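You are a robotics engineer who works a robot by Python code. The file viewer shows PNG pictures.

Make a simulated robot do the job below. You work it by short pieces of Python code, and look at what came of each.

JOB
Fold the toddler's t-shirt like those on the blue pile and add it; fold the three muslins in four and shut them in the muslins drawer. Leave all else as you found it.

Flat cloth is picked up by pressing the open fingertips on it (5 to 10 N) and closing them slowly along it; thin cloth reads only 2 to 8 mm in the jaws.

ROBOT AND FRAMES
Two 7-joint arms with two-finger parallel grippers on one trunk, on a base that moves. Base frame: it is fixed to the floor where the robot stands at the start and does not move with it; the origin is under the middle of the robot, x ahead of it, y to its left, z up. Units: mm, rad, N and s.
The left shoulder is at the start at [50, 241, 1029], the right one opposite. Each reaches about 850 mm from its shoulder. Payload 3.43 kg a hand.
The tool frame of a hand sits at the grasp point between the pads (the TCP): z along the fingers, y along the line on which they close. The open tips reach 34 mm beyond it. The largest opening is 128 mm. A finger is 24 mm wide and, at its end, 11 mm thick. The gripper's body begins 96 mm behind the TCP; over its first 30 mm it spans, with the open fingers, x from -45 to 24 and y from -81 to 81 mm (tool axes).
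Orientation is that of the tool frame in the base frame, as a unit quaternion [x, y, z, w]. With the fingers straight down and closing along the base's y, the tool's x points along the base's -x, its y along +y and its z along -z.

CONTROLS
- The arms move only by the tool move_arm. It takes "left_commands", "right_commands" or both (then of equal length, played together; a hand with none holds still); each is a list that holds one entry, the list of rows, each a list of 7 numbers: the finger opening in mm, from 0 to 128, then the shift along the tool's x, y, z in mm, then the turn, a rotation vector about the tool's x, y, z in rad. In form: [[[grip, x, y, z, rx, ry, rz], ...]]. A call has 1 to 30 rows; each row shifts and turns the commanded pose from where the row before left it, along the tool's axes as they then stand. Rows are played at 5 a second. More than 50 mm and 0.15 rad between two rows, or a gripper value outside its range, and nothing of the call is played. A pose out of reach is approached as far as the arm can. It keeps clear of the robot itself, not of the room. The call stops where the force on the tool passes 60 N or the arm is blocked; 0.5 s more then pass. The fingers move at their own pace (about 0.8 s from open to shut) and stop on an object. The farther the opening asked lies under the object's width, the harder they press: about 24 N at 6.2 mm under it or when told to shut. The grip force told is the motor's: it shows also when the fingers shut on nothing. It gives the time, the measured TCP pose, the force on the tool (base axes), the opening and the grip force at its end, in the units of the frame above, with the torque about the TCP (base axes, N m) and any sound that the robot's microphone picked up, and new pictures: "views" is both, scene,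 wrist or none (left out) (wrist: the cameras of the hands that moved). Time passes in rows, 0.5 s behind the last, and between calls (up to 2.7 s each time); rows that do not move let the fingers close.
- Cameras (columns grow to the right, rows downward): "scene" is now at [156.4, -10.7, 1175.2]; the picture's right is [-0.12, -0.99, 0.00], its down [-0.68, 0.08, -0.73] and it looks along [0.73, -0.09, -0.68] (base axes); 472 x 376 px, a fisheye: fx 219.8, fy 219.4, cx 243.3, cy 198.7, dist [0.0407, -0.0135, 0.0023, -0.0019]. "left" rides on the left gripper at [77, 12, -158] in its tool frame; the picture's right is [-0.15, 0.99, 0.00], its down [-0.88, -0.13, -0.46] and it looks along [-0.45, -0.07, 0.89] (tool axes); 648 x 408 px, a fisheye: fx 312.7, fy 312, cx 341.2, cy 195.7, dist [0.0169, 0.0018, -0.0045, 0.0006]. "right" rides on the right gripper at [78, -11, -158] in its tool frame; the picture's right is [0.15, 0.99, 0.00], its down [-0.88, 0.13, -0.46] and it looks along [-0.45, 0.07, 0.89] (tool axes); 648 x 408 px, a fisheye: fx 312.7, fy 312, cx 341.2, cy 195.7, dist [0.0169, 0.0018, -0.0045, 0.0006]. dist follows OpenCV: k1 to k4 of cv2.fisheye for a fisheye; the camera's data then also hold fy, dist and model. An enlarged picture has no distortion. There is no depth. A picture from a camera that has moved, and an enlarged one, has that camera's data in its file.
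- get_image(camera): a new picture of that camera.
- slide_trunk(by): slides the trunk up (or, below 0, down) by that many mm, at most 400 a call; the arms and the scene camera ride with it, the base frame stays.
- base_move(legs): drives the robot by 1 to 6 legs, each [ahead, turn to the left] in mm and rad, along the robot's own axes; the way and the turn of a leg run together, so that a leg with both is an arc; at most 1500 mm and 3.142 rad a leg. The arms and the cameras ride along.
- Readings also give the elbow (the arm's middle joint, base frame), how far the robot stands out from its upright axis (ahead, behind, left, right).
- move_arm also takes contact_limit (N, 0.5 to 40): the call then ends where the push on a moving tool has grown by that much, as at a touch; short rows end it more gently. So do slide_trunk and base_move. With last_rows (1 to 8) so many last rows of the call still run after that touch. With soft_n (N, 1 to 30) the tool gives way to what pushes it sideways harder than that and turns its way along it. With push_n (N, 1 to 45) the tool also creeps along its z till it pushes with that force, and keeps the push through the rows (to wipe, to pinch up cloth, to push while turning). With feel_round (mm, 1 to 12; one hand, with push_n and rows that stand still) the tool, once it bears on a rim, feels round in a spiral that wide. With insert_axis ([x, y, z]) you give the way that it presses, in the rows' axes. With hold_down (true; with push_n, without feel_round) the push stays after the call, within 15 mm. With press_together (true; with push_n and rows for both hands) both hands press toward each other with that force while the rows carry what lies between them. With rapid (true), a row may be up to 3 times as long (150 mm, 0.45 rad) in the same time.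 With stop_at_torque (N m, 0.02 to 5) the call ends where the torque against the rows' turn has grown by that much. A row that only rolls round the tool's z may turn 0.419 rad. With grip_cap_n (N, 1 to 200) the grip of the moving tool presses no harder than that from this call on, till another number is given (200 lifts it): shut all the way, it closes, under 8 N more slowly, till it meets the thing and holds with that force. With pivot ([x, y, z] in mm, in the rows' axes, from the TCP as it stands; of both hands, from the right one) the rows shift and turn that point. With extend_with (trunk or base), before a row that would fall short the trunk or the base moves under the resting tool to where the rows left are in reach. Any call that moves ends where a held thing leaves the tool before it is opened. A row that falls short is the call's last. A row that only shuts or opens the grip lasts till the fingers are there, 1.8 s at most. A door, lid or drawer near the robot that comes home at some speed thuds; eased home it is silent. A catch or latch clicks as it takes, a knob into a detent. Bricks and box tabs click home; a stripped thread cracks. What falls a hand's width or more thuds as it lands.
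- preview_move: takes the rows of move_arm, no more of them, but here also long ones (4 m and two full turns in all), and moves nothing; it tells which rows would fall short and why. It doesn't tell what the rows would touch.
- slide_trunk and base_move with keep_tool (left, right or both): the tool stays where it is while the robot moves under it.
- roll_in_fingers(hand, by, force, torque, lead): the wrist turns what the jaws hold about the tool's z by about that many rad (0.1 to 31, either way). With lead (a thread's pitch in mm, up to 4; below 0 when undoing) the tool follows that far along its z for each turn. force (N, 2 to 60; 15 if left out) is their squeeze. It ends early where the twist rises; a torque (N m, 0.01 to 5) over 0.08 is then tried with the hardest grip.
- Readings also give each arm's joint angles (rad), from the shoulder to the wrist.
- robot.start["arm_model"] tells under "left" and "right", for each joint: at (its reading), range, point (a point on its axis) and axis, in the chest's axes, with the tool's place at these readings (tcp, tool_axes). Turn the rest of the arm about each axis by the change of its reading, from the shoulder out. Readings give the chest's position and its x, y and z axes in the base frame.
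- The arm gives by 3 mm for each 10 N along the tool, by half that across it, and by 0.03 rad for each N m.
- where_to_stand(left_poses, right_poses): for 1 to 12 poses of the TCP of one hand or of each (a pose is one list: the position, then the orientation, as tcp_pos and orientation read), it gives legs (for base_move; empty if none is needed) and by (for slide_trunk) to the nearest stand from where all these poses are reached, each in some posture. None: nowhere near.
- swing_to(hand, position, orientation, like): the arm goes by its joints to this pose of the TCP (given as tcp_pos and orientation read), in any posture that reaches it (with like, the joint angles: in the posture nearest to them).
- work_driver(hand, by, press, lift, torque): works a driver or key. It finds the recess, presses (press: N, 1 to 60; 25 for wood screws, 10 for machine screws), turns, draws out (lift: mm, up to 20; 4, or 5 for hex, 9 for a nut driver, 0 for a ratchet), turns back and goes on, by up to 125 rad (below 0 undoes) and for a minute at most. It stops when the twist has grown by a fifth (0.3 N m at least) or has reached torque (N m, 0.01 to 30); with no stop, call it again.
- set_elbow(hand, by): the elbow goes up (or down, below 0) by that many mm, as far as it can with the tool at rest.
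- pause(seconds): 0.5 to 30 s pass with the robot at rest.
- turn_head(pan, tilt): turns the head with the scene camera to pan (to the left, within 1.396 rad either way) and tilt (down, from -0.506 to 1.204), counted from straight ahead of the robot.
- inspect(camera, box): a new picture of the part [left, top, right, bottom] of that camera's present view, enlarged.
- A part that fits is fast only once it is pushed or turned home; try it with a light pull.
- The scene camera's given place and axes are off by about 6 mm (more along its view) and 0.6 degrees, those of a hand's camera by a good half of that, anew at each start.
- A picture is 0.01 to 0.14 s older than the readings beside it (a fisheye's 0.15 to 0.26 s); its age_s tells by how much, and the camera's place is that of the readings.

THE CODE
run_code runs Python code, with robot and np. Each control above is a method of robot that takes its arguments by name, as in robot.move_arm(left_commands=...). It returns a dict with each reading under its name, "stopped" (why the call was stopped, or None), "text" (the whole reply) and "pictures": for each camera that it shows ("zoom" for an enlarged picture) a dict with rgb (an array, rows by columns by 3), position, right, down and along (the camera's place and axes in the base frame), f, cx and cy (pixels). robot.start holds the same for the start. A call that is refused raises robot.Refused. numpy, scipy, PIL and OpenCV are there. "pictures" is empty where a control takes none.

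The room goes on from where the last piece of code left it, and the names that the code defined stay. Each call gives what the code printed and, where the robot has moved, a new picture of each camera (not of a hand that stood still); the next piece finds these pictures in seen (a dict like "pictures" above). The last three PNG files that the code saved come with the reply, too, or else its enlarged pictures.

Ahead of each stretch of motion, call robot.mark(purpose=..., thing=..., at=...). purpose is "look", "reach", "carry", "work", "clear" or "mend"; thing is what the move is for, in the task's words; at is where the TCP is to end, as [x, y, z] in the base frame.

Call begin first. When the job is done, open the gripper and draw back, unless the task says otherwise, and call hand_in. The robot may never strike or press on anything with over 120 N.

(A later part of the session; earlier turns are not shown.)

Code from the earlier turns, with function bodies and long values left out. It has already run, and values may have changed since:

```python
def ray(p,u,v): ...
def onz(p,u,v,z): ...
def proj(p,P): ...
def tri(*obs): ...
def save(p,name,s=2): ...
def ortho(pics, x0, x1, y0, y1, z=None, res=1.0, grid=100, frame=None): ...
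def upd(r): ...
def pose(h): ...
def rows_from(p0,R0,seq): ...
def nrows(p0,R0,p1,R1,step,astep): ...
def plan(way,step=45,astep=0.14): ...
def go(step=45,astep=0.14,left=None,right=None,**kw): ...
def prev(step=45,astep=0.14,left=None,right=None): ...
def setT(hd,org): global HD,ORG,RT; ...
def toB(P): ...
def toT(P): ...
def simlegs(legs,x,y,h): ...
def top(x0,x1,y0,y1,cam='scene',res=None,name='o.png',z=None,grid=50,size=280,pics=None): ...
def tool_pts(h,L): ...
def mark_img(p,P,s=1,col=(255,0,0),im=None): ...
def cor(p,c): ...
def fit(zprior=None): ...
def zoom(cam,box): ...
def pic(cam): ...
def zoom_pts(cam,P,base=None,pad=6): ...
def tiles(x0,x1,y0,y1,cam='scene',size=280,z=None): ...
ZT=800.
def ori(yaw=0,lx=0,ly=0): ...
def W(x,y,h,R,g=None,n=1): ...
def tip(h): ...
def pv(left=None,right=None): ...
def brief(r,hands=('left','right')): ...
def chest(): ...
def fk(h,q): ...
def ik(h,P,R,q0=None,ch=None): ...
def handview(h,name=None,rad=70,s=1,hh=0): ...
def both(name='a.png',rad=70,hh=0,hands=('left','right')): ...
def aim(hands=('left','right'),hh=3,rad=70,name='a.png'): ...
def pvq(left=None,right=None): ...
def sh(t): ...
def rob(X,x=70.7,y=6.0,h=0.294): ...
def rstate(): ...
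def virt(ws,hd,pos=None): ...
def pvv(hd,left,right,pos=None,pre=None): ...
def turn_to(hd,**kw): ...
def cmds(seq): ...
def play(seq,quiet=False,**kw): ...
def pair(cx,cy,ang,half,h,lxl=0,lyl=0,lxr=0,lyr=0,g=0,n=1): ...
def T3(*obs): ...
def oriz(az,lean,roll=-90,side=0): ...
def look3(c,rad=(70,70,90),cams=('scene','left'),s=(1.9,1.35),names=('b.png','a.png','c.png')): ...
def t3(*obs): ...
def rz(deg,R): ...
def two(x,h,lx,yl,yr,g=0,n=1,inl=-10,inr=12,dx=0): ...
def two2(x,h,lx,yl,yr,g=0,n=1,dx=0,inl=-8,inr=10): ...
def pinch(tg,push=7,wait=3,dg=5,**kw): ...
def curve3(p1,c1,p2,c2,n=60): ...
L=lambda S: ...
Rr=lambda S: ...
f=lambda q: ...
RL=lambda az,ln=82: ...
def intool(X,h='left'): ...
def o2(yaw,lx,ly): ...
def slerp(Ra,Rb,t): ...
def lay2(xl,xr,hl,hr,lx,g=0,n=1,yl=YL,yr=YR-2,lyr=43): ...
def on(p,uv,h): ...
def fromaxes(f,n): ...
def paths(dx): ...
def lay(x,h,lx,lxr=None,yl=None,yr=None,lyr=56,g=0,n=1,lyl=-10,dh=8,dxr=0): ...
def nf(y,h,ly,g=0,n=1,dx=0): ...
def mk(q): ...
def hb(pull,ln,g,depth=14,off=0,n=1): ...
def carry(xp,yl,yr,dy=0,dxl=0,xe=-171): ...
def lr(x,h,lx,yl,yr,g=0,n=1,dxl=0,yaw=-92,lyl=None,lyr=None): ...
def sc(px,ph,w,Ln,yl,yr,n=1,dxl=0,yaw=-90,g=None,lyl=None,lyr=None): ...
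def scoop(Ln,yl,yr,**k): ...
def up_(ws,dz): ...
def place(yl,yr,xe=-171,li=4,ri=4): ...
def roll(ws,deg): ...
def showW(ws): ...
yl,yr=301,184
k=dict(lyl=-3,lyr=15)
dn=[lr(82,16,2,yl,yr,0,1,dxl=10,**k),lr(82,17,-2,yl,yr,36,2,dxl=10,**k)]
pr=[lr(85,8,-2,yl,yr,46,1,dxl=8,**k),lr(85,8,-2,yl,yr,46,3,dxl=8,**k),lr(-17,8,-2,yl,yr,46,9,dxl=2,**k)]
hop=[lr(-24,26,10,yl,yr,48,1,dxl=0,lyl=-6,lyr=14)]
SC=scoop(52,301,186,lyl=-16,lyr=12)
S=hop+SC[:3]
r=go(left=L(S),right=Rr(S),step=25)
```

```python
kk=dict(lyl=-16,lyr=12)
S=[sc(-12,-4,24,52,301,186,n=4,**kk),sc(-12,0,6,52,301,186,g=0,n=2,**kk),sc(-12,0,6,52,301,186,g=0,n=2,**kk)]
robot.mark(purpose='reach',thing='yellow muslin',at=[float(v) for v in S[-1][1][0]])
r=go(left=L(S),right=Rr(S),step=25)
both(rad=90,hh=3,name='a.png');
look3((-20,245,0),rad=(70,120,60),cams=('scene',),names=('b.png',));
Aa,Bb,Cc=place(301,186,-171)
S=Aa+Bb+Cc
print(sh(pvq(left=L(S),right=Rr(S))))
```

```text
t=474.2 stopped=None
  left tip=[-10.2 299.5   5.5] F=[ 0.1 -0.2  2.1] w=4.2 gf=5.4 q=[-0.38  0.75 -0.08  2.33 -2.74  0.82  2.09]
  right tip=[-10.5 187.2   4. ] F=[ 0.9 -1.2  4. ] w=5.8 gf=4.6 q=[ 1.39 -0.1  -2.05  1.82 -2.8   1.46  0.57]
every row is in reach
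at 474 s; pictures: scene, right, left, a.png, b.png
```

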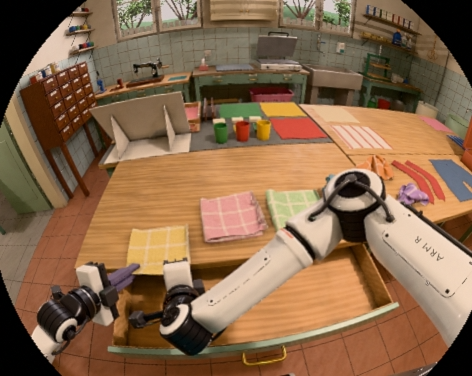

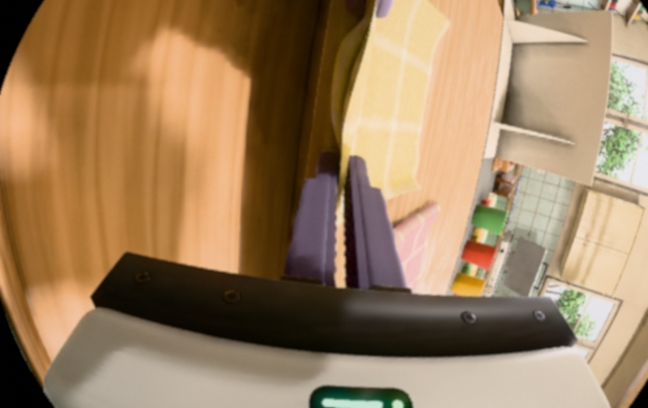

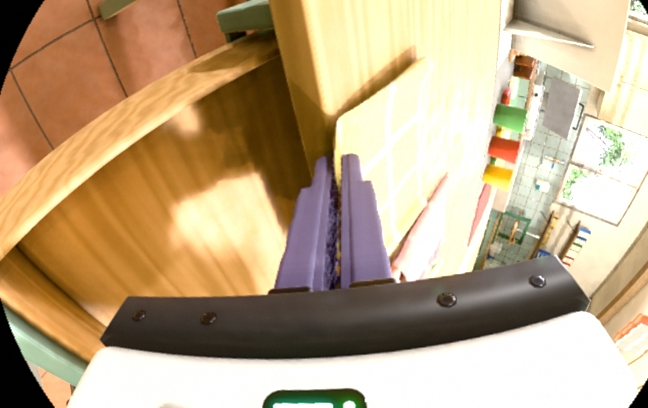

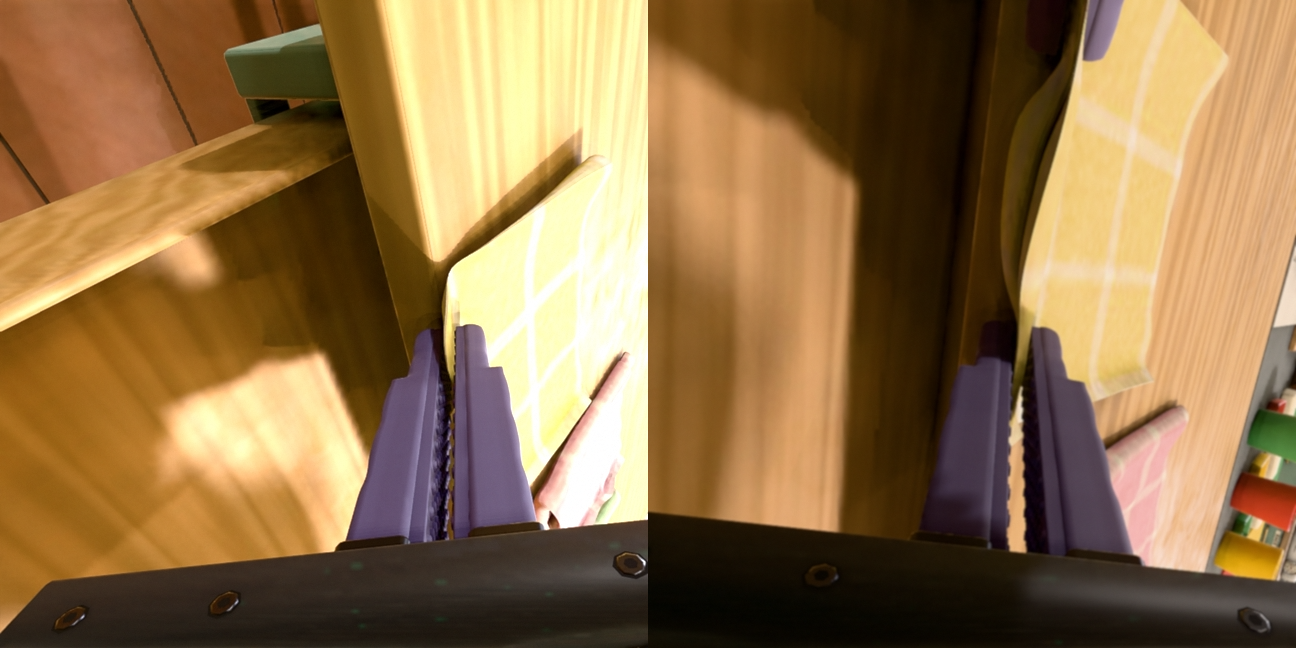

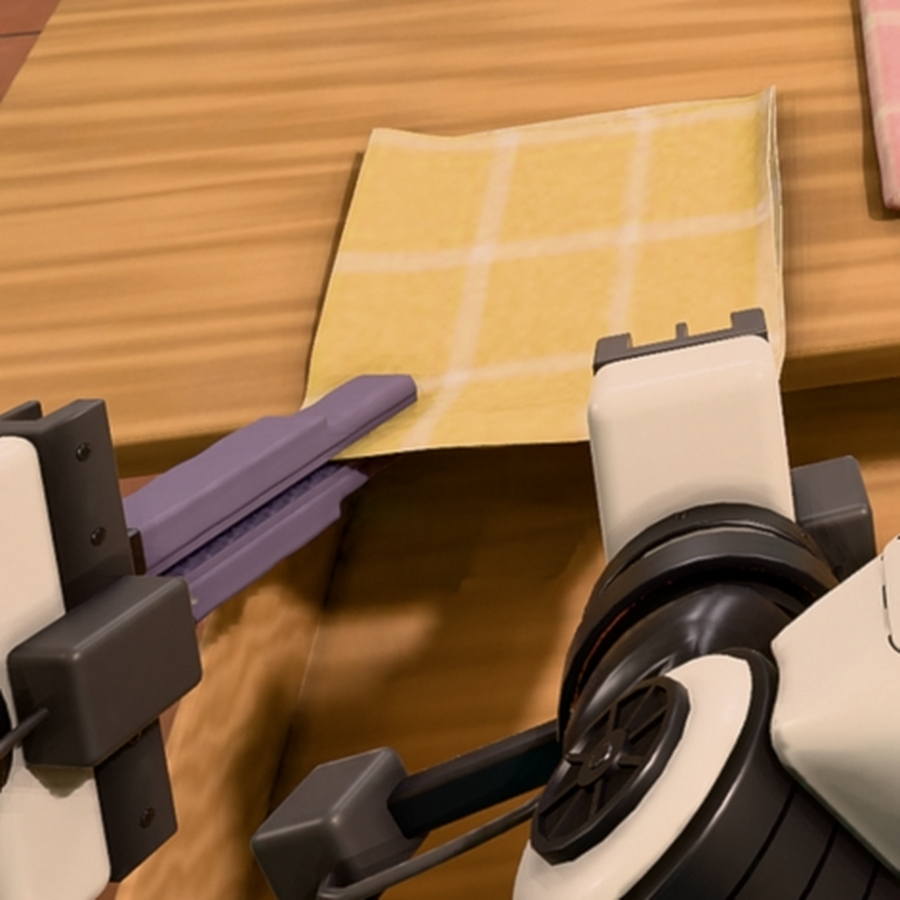

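```python
yl,yr=300,187
Aa=[lr(-12,60,42,yl,yr,lyl=-12,lyr=11),lr(-10,125,32,yl,yr,lyl=-8,lyr=9),lr(-34,152,22,yl,yr,lyl=-6,lyr=8),lr(-28,62,15,yl,yr,lyl=-4,lyr=7)]
k=dict(lyl=-4,lyr=6)
Bb=[lr(xx,h,lx,yl,yr,**k) for xx,h,lx in ((-56,24,13),(-98,-8,10),(-140,-55,4),(-163,-90,1),(-171,-103,0))]
print(sh(pvq(left=L(Aa+Bb),right=Rr(Aa+Bb))))
robot.mark(purpose='carry',thing='yellow muslin',at=[float(v) for v in Bb[-1][1][0]])
r=go(left=L(Aa),right=Rr(Aa),step=22)
look3((-28,245,-20),rad=(70,120,110),cams=('scene',),names=('b.png',));
```

```text
every row is in reach
t=477.5 stopped=None
  left tip=[-27.6 297.1  61. ] F=[-0.7  0.4  0. ] w=3.3 gf=3.3 q=[ 0.77  0.92 -0.72  2.17 -2.06  1.75  2.51]
  right tip=[-27.5 186.   59.5] F=[ 0.1 -0.7  0. ] w=3.5 gf=23.8 q=[ 1.47 -0.03 -1.57  1.56 -1.92  1.45  0.04]
at 478 s; pictures: scene, right, left, b.png
```

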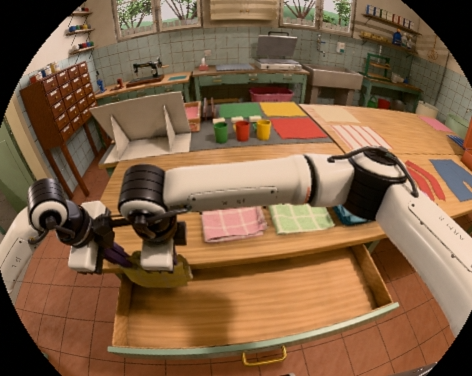

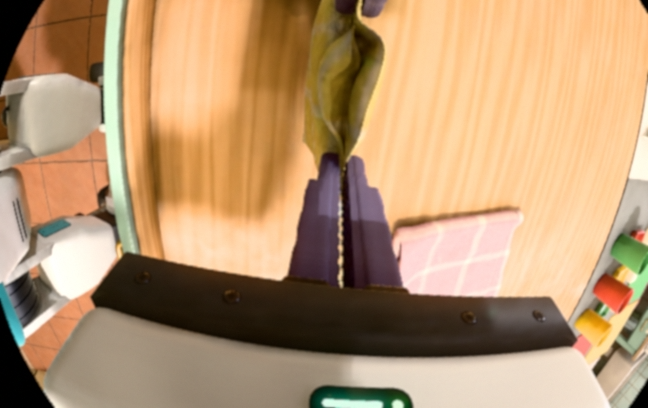

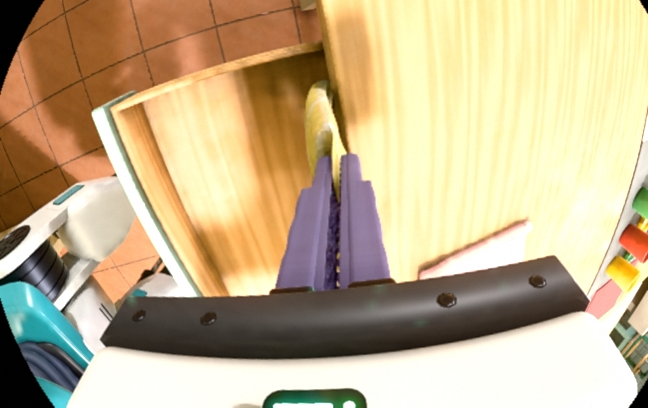

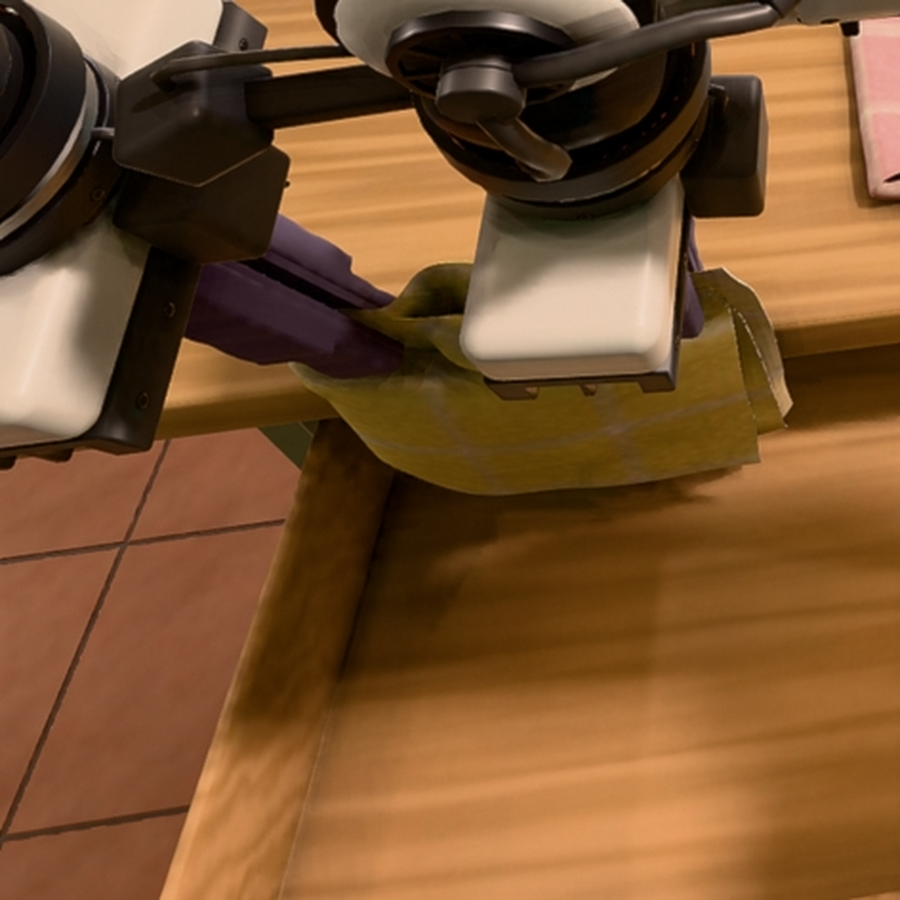

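```python
yl,yr=302,185
k=dict(lyl=-4,lyr=7)
Bb=[lr(xx,h,lx,yl,yr,**k) for xx,h,lx in ((-56,24,13),(-98,-8,10),(-140,-55,4),(-163,-90,1),(-171,-103,0))]
print(sh(pvq(left=L(Bb),right=Rr(Bb))))
r=go(left=L(Bb),right=Rr(Bb),step=20)
both(rad=130,hh=-112,name='a.png');
top(-240,40,100,400,name='b.png',z=ZT-114);
```

```text
every row is in reach
t=481.9 stopped=None
  left tip=[-170.   305.5 -102.3] F=[ 0.2 -1.8  0.6] w=3.7 gf=4.1 q=[ 0.32  1.04 -0.87  2.23 -2.23  1.47  2.55]
  right tip=[-170.8  185.5 -101.7] F=[0.4 1.8 1.8] w=3.6 gf=23.7 q=[ 1.16 -0.05 -1.79  1.61 -2.02  1.29  0.19]
at 482 s; pictures: scene, right, left, a.png, b.png
```

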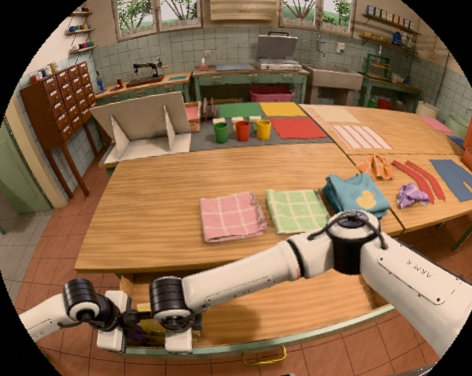

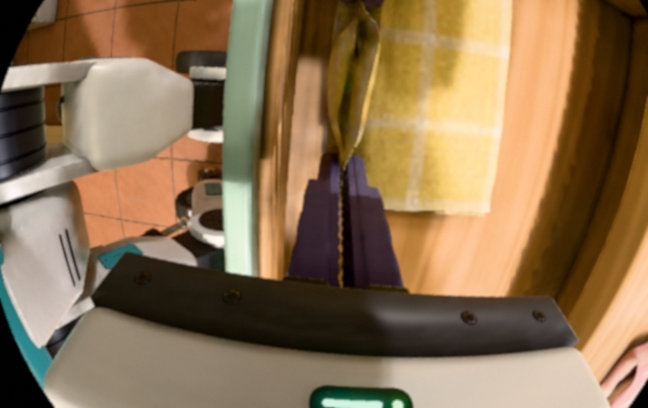

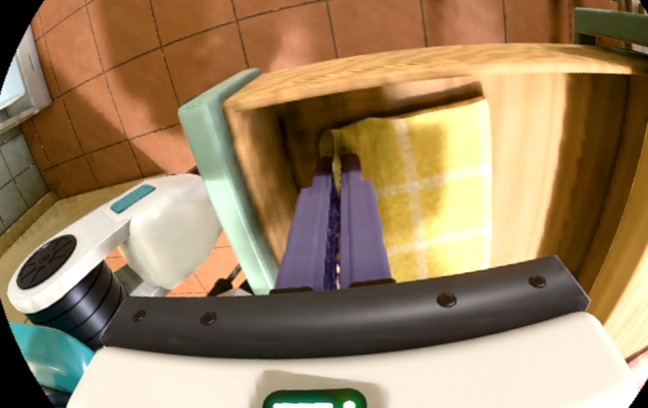

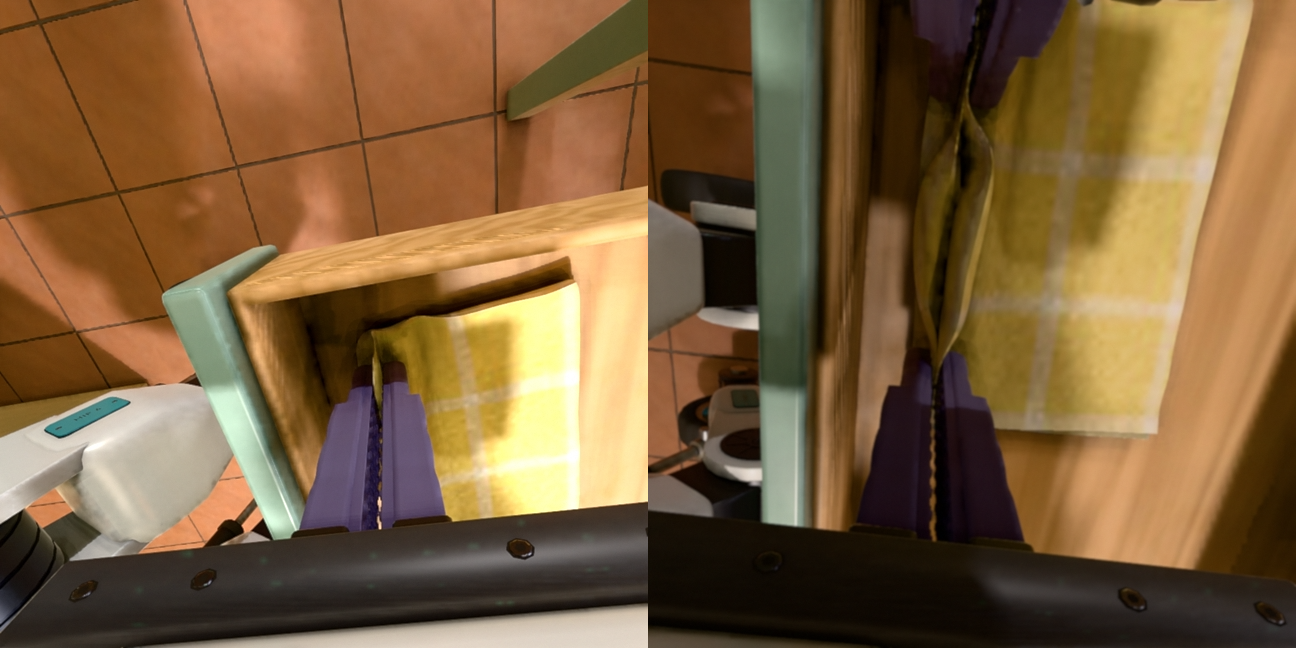

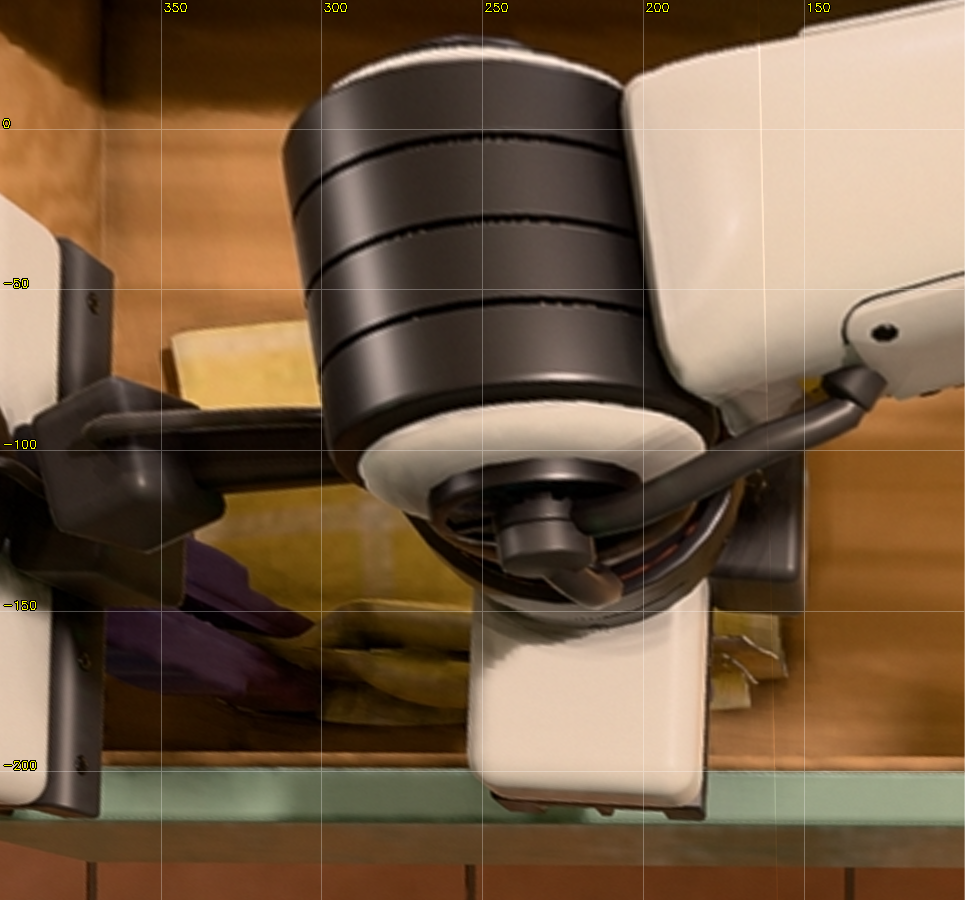

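```python
yl,yr=303,185
k=dict(lyl=-4,lyr=7)
Cc=[lr(-174,-100,-2,yl,yr,15,3,**k),lr(-180,-85,-7,yl,yr,15,1,**k),lr(-180,-50,-7,yl,yr,16,2,**k),lr(-150,-42,-2,yl,yr,16,1,**k),lr(-112,-80,5,yl,yr,14,2,**k)]
P2=[lr(-110,-108,6,yl,yr,14,2,**k),lr(-110,-108,6,yl,yr,14,2,**k),lr(-52,-108,8,yl,yr,14,6,**k)]
print(sh(pvq(left=L(Cc+P2),right=Rr(Cc+P2))))
robot.mark(purpose='clear',thing='yellow muslin',at=[float(v) for v in Cc[-1][1][0]])
r=go(left=L(Cc),right=Rr(Cc),step=22)
both(rad=130,hh=-112,name='a.png');
top(-240,40,100,400,name='b.png',z=ZT-114);
```

```text
every row is in reach
t=485.2 stopped=None
  left tip=[-112.9  302.6  -82.4] F=[0.1 0.9 0.4] w=14.2 gf=0.1 q=[ 0.44  0.98 -0.86  2.17 -2.23  1.5   2.51]
  right tip=[-112.8  184.7  -80.3] F=[-0.7 -0.  -0.4] w=27.8 gf=0.0 q=[ 1.23 -0.05 -1.76  1.55 -2.01  1.29  0.12]
at 485 s; pictures: scene, right, left, a.png, b.png
```

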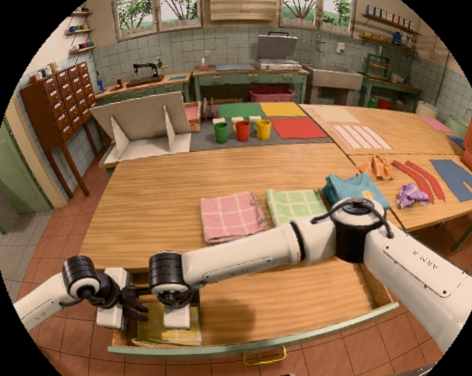

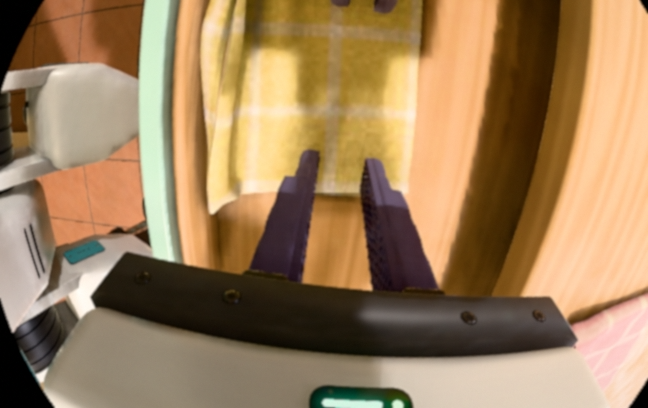

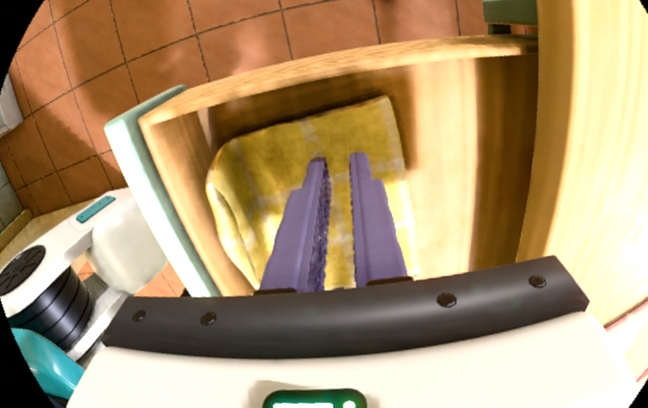

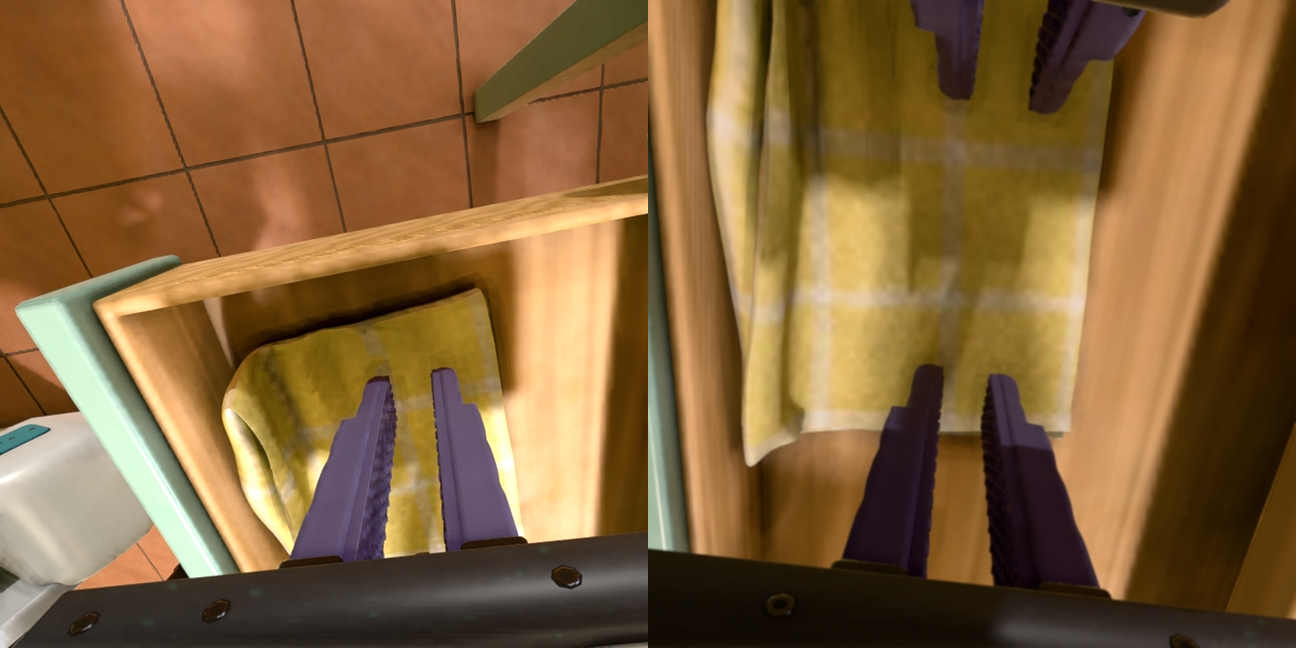

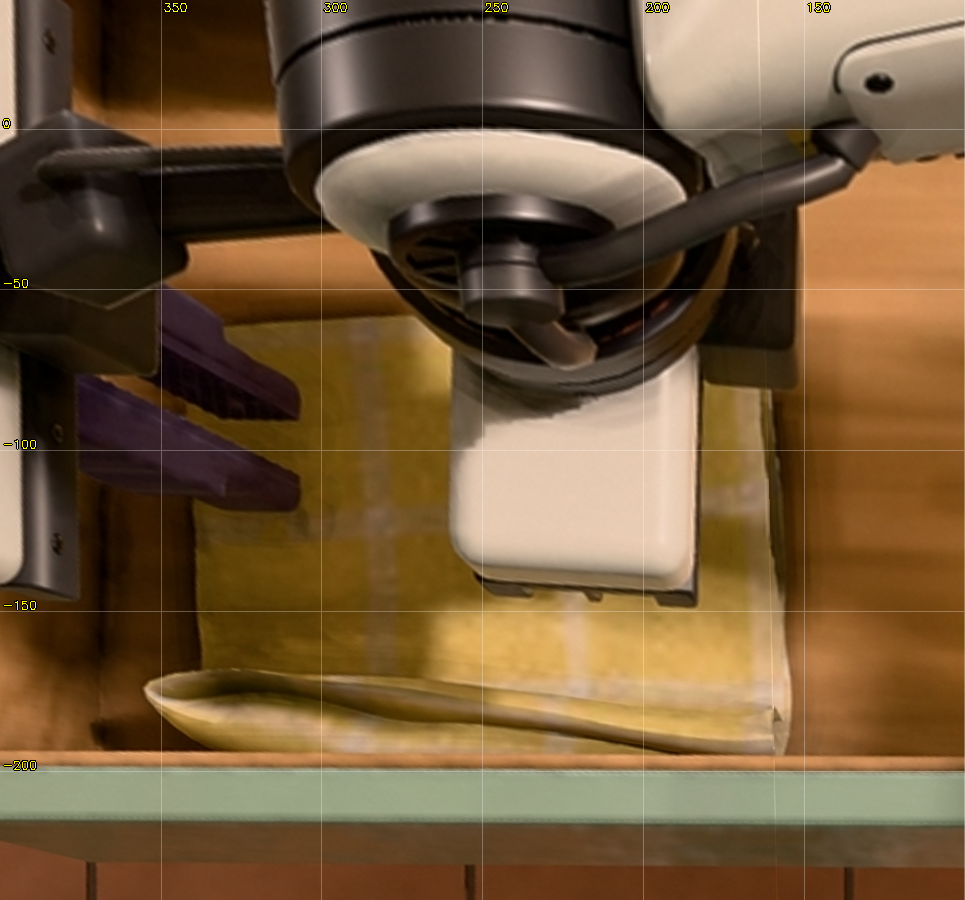

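```python
P1=[lr(-112,-104,5,yl,yr,14,2,**k)]
robot.mark(purpose='work',thing='yellow muslin',at=[float(v) for v in P2[-1][1][0]])
P2=[lr(-112,-106,5,yl,yr,14,2,**k),lr(-112,-106,5,yl,yr,14,3,**k),lr(-54,-106,8,yl,yr,14,6,**k)]
r=go(left=L(P2),right=Rr(P2),step=22,push_n=4)
both(rad=150,hh=-112,name='a.png');
top(-240,40,100,400,name='b.png',z=ZT-114);
```

```text
t=488.1 stopped=None
  left tip=[ -50.9  302.6 -113.8] F=[-1.4 -0.1  2.3] w=14.2 gf=0.5 q=[ 0.48  0.87 -0.88  1.93 -2.28  1.43  2.39]
  right tip=[ -53.5  188.2 -111.7] F=[0.1 0.1 0.4] w=14.5 gf=0.2 q=[ 1.2  -0.09 -1.78  1.32 -2.03  1.19 -0.03]
at 488 s; pictures: scene, right, left, a.png, b.png
```

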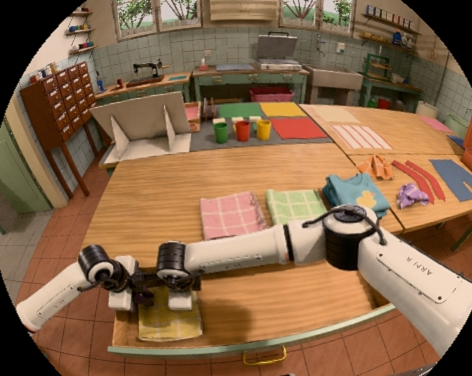

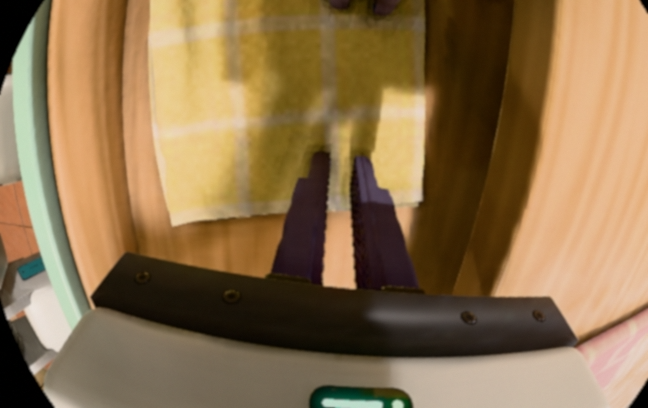

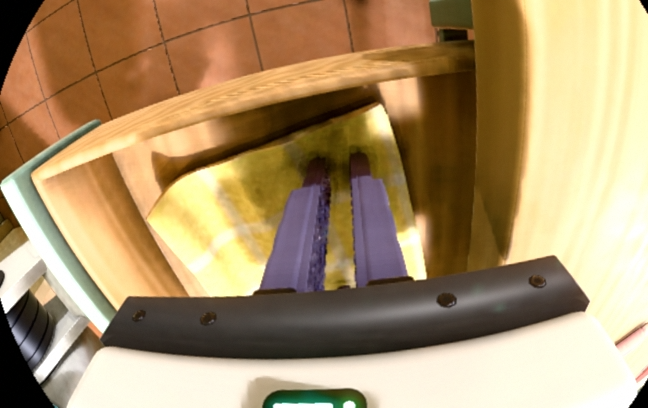

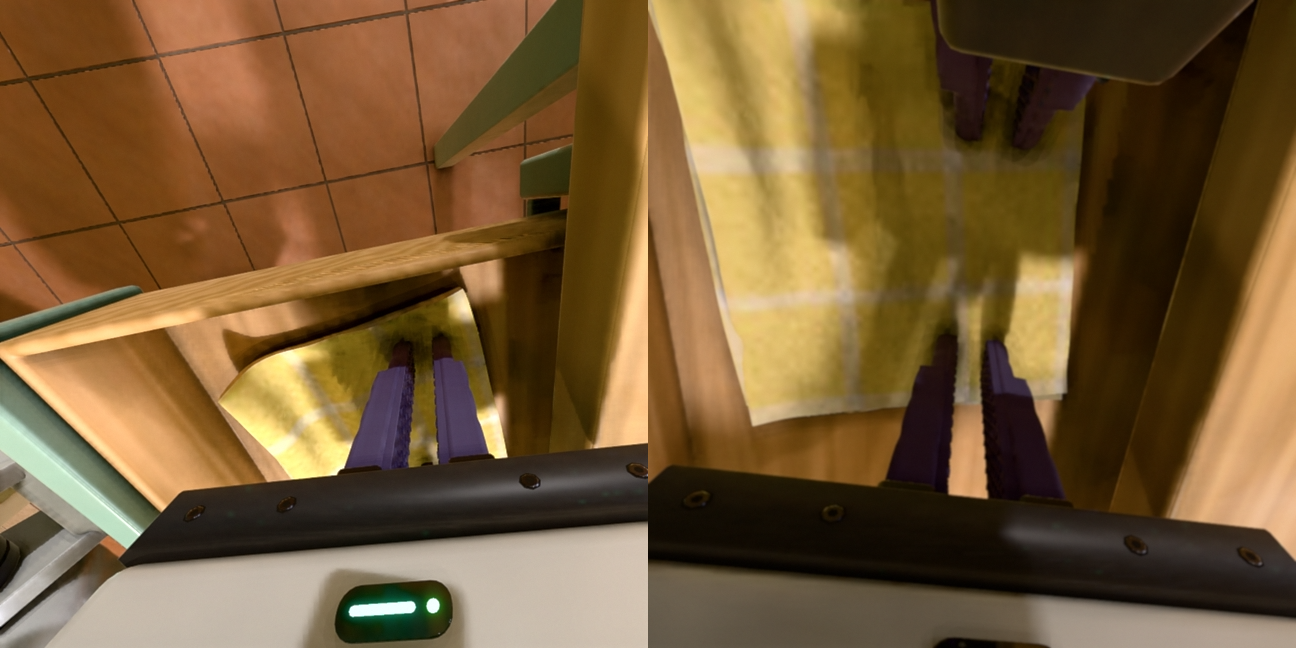

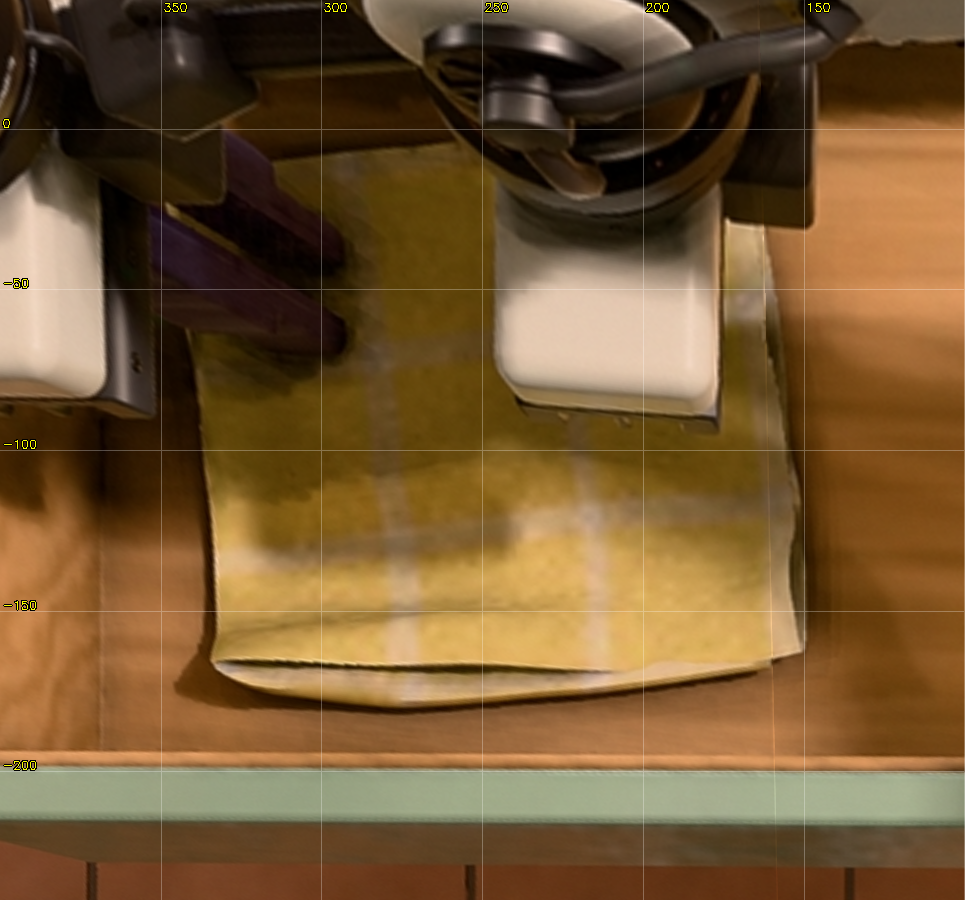

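```python
top(0,290,-300,160,name='b.png',z=ZT+3);
look3((60,35,5),rad=(40,100,25),cams=('scene',),names=('a.png',));
```

```text
at 488 s; pictures: b.png, a.png
```

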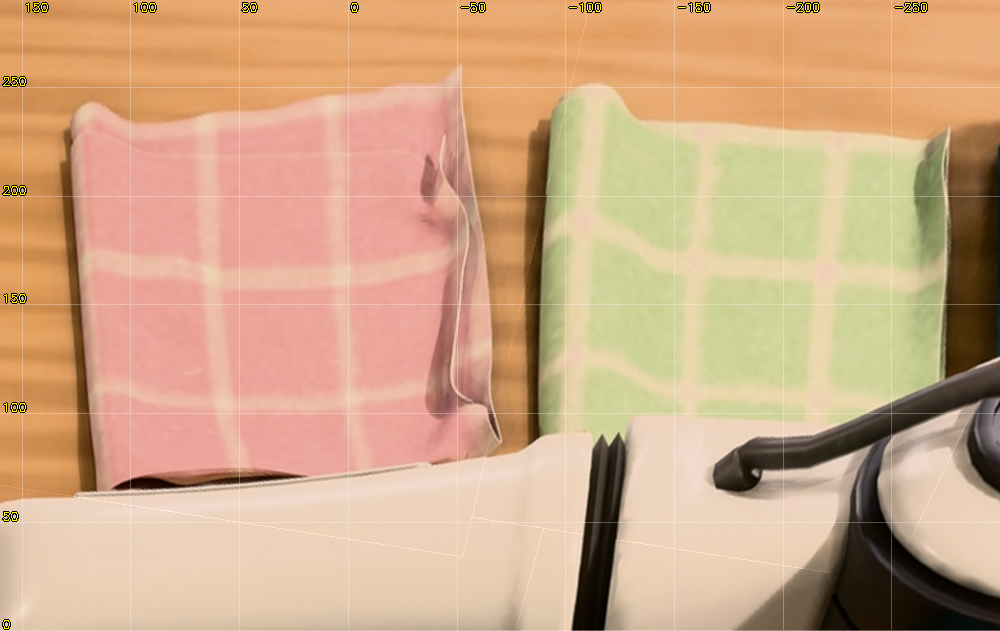

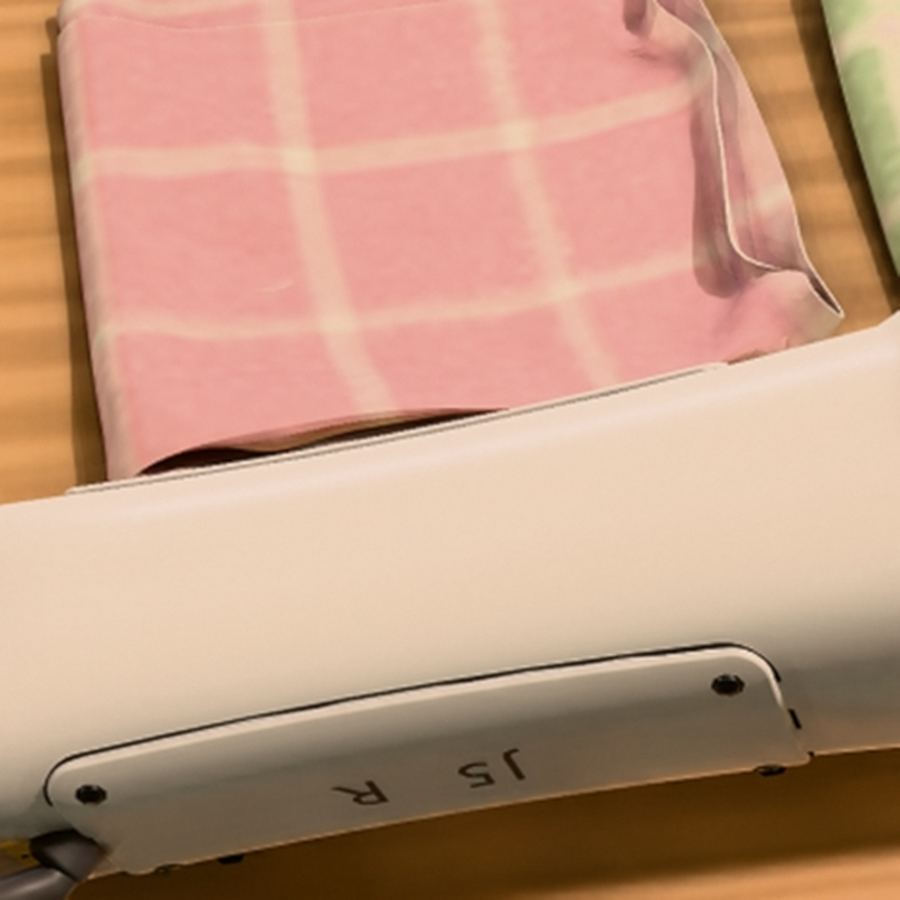

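```python
def seq2(yl,yr,x0,drag,Ln=50,sl=-16,sr=10,pl=-4,prr=7,yaw=-92,dy=0):
    k=dict(lyl=pl,lyr=prr,yaw=yaw)
    Ap=[lr(x0,30,-1,yl,yr,46,1,**k),lr(x0,12,-2,yl,yr,46,1,**k)]
    Pr=[lr(x0,9,-2,yl,yr,46,3,**k),lr(x0-drag,9,-2,yl,yr,46,9,**k)]
    kk=dict(lyl=sl,lyr=sr)
    Sc=[lr(x0-drag-8,26,10,yl,yr,46,1,lyl=(pl*2+sl)/3,lyr=prr,yaw=yaw),sc(-68,10,52,Ln*.75,yl,yr,**kk),sc(-62,-28,62,Ln,yl,yr,**kk),sc(-14,-37,66,Ln,yl,yr,**kk)]
    Cl=[sc(-12,-4,24,Ln,yl,yr,n=4,**kk),sc(-12,0,6,Ln,yl,yr,g=0,n=2,**kk),sc(-12,0,6,Ln,yl,yr,g=0,n=2,**kk)]
    yl2,yr2=yl+dy+1,yr+dy-1
    Aa=[lr(-12,60,Ln-8,yl,yr,lyl=(pl+2*sl)/3,lyr=sr),lr(-10,125,32,yl+dy/2,yr+dy/2,lyl=(pl*2+sl)/3,lyr=prr+1),lr(-34,154,24,yl2,yr2,lyl=pl-1,lyr=prr),lr(-24,62,22,yl2,yr2,lyl=pl,lyr=prr)]
    k=dict(lyl=pl,lyr=prr)
    Bb=[lr(xx,h,lx,yl2,yr2,**k) for xx,h,lx in ((-24,30,23),(-52,2,24),(-84,-36,24),(-112,-76,23),(-126,-102,22))]
    Cc=[lr(-128,-101,22,yl2,yr2,18,3,**k),lr(-148,-86,17,yl2,yr2,18,2,**k),lr(-162,-50,10,yl2,yr2,18,2,**k)]
    return dict(Ap=Ap,Pr=Pr,Sc=Sc,Cl=Cl,Aa=Aa,Bb=Bb,Cc=Cc)
k=dict(lyl=-4,lyr=7)
Up=[lr(-62,-60,6,300,185,14,1,**k),lr(-50,25,4,270,155,24,1,**k),lr(20,55,1,160,45,46,1,**k)]
for Ln,sl,sr in ((50,-16,10),(44,-16,7),(44,-8,7)):
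    Q=seq2(94,-19,84,102,Ln,sl,sr)
    S=Up+Q['Ap']+Q['Pr']+Q['Sc']+Q['Cl'][:1]+Q['Aa']+Q['Bb']+Q['Cc']
    print(Ln,sl,sr,len(S),sh(pvq(left=L(S),right=Rr(S))))
```

```text
Traceback (most recent call last):
  File "code208", line 19, in <module>
    print(Ln,sl,sr,len(S),sh(pvq(left=L(S),right=Rr(S))))
                             ~~~^^^^^^^^^^^^^^^^^^^^^^^
  File "code27", line 4, in pvq
    r=robot.preview_move(**cmds(plan(way,1e4,10))); return r['text']
Refused: the rows must be a list of 1 to 30 entries
at 488 s; pictures: none, as the robot has not moved
```

```python
def one(ws): return [w[:3]+(1,) for w in ws]
def PV(S): return sh(pvq(left=one(L(S)),right=one(Rr(S))))
for Ln,sl,sr in ((50,-16,10),(44,-16,7),(44,-8,7)):
    Q=seq2(94,-19,84,102,Ln,sl,sr)
    S=Up+Q['Ap']+Q['Pr']+Q['Sc']+Q['Cl'][:1]+Q['Aa']+Q['Bb']+Q['Cc']
    print(Ln,sl,sr,len(S),PV(S))
```

```text
50 -16 10 24 left hand would fall short: row 10, 11, 12, 13, 15, 22 (row 10: joint 5, 7 at its end (1 is at the shoulder); short by 32.0 mm and 0.192 rad; another posture of the arm reaches the last pose | right hand would fall short: row 10, 11, 12 (row 10: joint 5 at its end (1 is at the shoulder); short by 16.0 mm and 0.105 rad; another posture of the arm reaches the last pose
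44 -16 7 24 left hand would fall short: row 10, 11, 12, 15, 22 (row 10: joint 5, 7 at its end (1 is at the shoulder); short by 19.0 mm and 0.105 rad; another posture of the arm reaches the last pose
44 -8 7 24 left hand would fall short: row 10, 11, 12, 15, 22 (row 10: joint 5, 7 at its end (1 is at the shoulder); short by 23.0 mm and 0.122 rad; another posture of the arm reaches the last pose
at 488 s; pictures: scene
```

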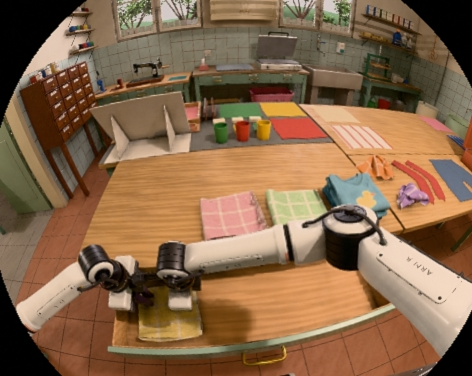

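```python
import re
def short(t):
    if 'every' in t: return 'OK'
    out=[]
    for l in t.split('\n'):
        m=re.search(r'(left|right) hand would fall short: row ([\d, ]+) \(row \d+: ([^;(]*).*?short by ([\d.]+) mm and ([\d.]+)',l)
        if m: out.append(f"{m[1][0]}:{m[2]} [{m[3].strip()[:22]}] {m[4]}/{m[5]}")
    return ' '.join(out)
for hd in (-1.3,-9,-15):
  for Ln,sl in ((36,-16),(40,-16),(40,-28),(46,-28),(46,-38)):
    Q=seq2(94,-19,84,102,Ln,sl,7)
    S=Up+Q['Ap']+Q['Pr']+Q['Sc']+Q['Cl'][:1]+Q['Aa']+Q['Bb']+Q['Cc']
    print(hd,Ln,sl,short(pvq(left=one(virt(L(S),hd)),right=one(virt(Rr(S),hd)))))
```

```text
-1.3 36 -16 l:15, 22 [joint 6, 7 at its end] 9.0/0.035
-1.3 40 -16 l:10, 11, 15, 22 [joint 5, 7 at its end] 9.0/0.052
-1.3 40 -28 l:15, 22 [joint 6, 7 at its end] 7.0/0.035
-1.3 46 -28 l:10, 11, 12, 15, 22 [joint 5 at its end] 17.0/0.105
-1.3 46 -38 l:15 [joint 6, 7 at its end] 6.0/0.035
-9 36 -16 l:10, 15, 16, 20, 21, 22 [joint 5, 7 at its end] 5.0/0.017
-9 40 -16 l:10, 11, 12, 15, 16, 20, 21, 22 [joint 5, 7 at its end] 17.0/0.087
-9 40 -28 l:10, 15, 16, 20, 21, 22 [joint 5 at its end] 8.0/0.035
-9 46 -28 l:10, 11, 12, 13, 15, 16, 20, 21, 22 [joint 5 at its end] 23.0/0.14
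-9 46 -38 l:15, 16, 20, 21, 22 [joint 6, 7 at its end] 22.0/0.122
-15 36 -16 l:10, 11, 14, 15, 16, 20, 21, 22, 23 [joint 5, 7 at its end] 10.0/0.052 r:1 [the arm would meet the] 18.0/0.035
-15 40 -16 l:10, 11, 12, 14, 15, 16, 20, 21, 22, 23 [joint 5, 7 at its end] 22.0/0.105 r:1 [the arm would meet the] 18.0/0.035
-15 40 -28 l:10, 11, 15, 16, 20, 21, 22, 23 [joint 5 at its end] 14.0/0.07 r:1 [the arm would meet the] 18.0/0.035
-15 46 -28 l:10, 11, 12, 13, 15, 16, 20, 21, 22, 23 [joint 4, 5 at its end] 28.0/0.175 r:1 [the arm would meet the] 18.0/0.035
-15 46 -38 l:14, 15, 16, 20, 21, 22, 23 [joint 4, 5 at its end] 71.0/0.209 r:1 [the arm would meet the] 18.0/0.035
at 488 s; pictures: scene
```

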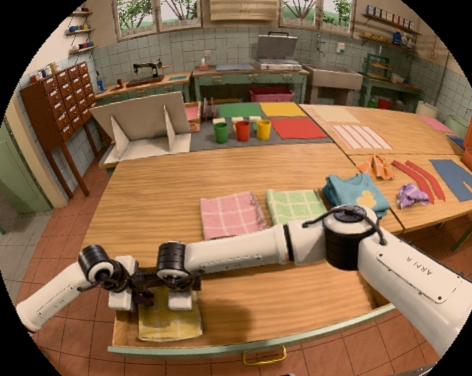

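```python
def Lroll(S,up=3):
    Ls=one(L(S)); out=[]
    for i,w in enumerate(Ls):
        out+=roll([w],180 if i>=up else [0,70,140][i])
    return out
for Ln,sl,sr,pl,prr in ((44,-18,14,-18,14),(44,-24,8,-24,8),(50,-24,8,-22,10),(44,-14,18,-14,18)):
    Q=seq2(94,-19,84,102,Ln,sl,sr,pl,prr)
    Up2=[lr(-62,-60,6,300,185,14,1,lyl=-4,lyr=7),lr(-50,30,4,300,110,24,1,lyl=-8,lyr=9),lr(20,55,1,200,20,46,1,lyl=-14,lyr=12)]
    S=Up2+Q['Ap']+Q['Pr']+Q['Sc']+Q['Cl'][:1]+Q['Aa']+Q['Bb']+Q['Cc']
    print('pink',Ln,sl,sr,short(pvq(left=Lroll(S),right=one(Rr(S)))))
for hd in (-1.3,-8):
  for Ln,sl,sr,pl,prr in ((44,-18,14,-18,14),(44,-24,8,-24,8),(50,-26,6,-26,6)):
    Q=seq2(-115,-232,80,96,Ln,sl,sr,pl,prr)
    Up3=Up2[:2]+[lr(20,95,1,100,-120,46,1,lyl=-14,lyr=12)]
    S=Up3+Q['Ap']+Q['Pr']+Q['Sc']+Q['Cl'][:1]+Q['Aa']+Q['Bb']+Q['Cc']
    Ls=Lroll(S); Rs=one(Rr(S))
    print('green',hd,Ln,sl,sr,short(pvq(left=Ls[:3]+virt(Ls[3:],hd),right=Rs[:3]+virt(Rs[3:],hd))))
```

```text
pink 44 -18 14 l:10, 11, 12 [joint 5 at its end] 14.0/0.07 r:10, 11, 12 [joint 5 at its end] 11.0/0.052
pink 44 -24 8 l:10, 11, 12 [joint 5 at its end] 16.0/0.087
pink 50 -24 8 l:10, 11, 12, 13 [joint 5 at its end] 29.0/0.175 r:10, 11 [joint 5 at its end] 13.0/0.087
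pink 44 -14 18 r:10, 11 [joint 5 at its end] 11.0/0.07
green -1.3 44 -18 14 l:4, 5, 6 [the arm would meet the] 14.0/0.035
green -1.3 44 -24 8 OK
green -1.3 50 -26 6 OK
green -8 44 -18 14 OK
green -8 44 -24 8 OK
green -8 50 -26 6 OK
at 488 s; pictures: scene
```

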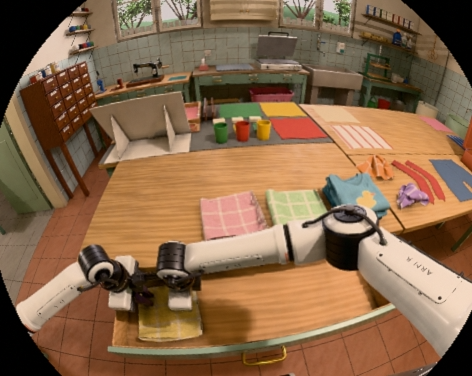

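```python
for Ln,sl,sr,pl,prr in ((40,-18,13,-18,13),(40,-24,7,-20,11),(42,-14,17,-16,15),(42,-10,22,-14,18),(44,-34,6,-20,11),(46,-38,4,-20,11),(44,-10,24,-14,18),(46,-5,32,-14,18)):
    Q=seq2(94,-19,84,102,Ln,sl,sr,pl,prr)
    S=Up2+Q['Ap']+Q['Pr']+Q['Sc']+Q['Cl'][:1]+Q['Aa']+Q['Bb']+Q['Cc']
    print('pink',Ln,sl,sr,short(pvq(left=Lroll(S),right=one(Rr(S)))))
```

```text
pink 40 -18 13 OK
pink 40 -24 7 l:10, 11 [joint 5 at its end] 6.0/0.035
pink 42 -14 17 r:10 [joint 5 at its end] 6.0/0.035
pink 42 -10 22 OK
pink 44 -34 6 OK
pink 46 -38 4 OK
pink 44 -10 24 OK
pink 46 -5 32 OK
at 488 s; pictures: scene
```

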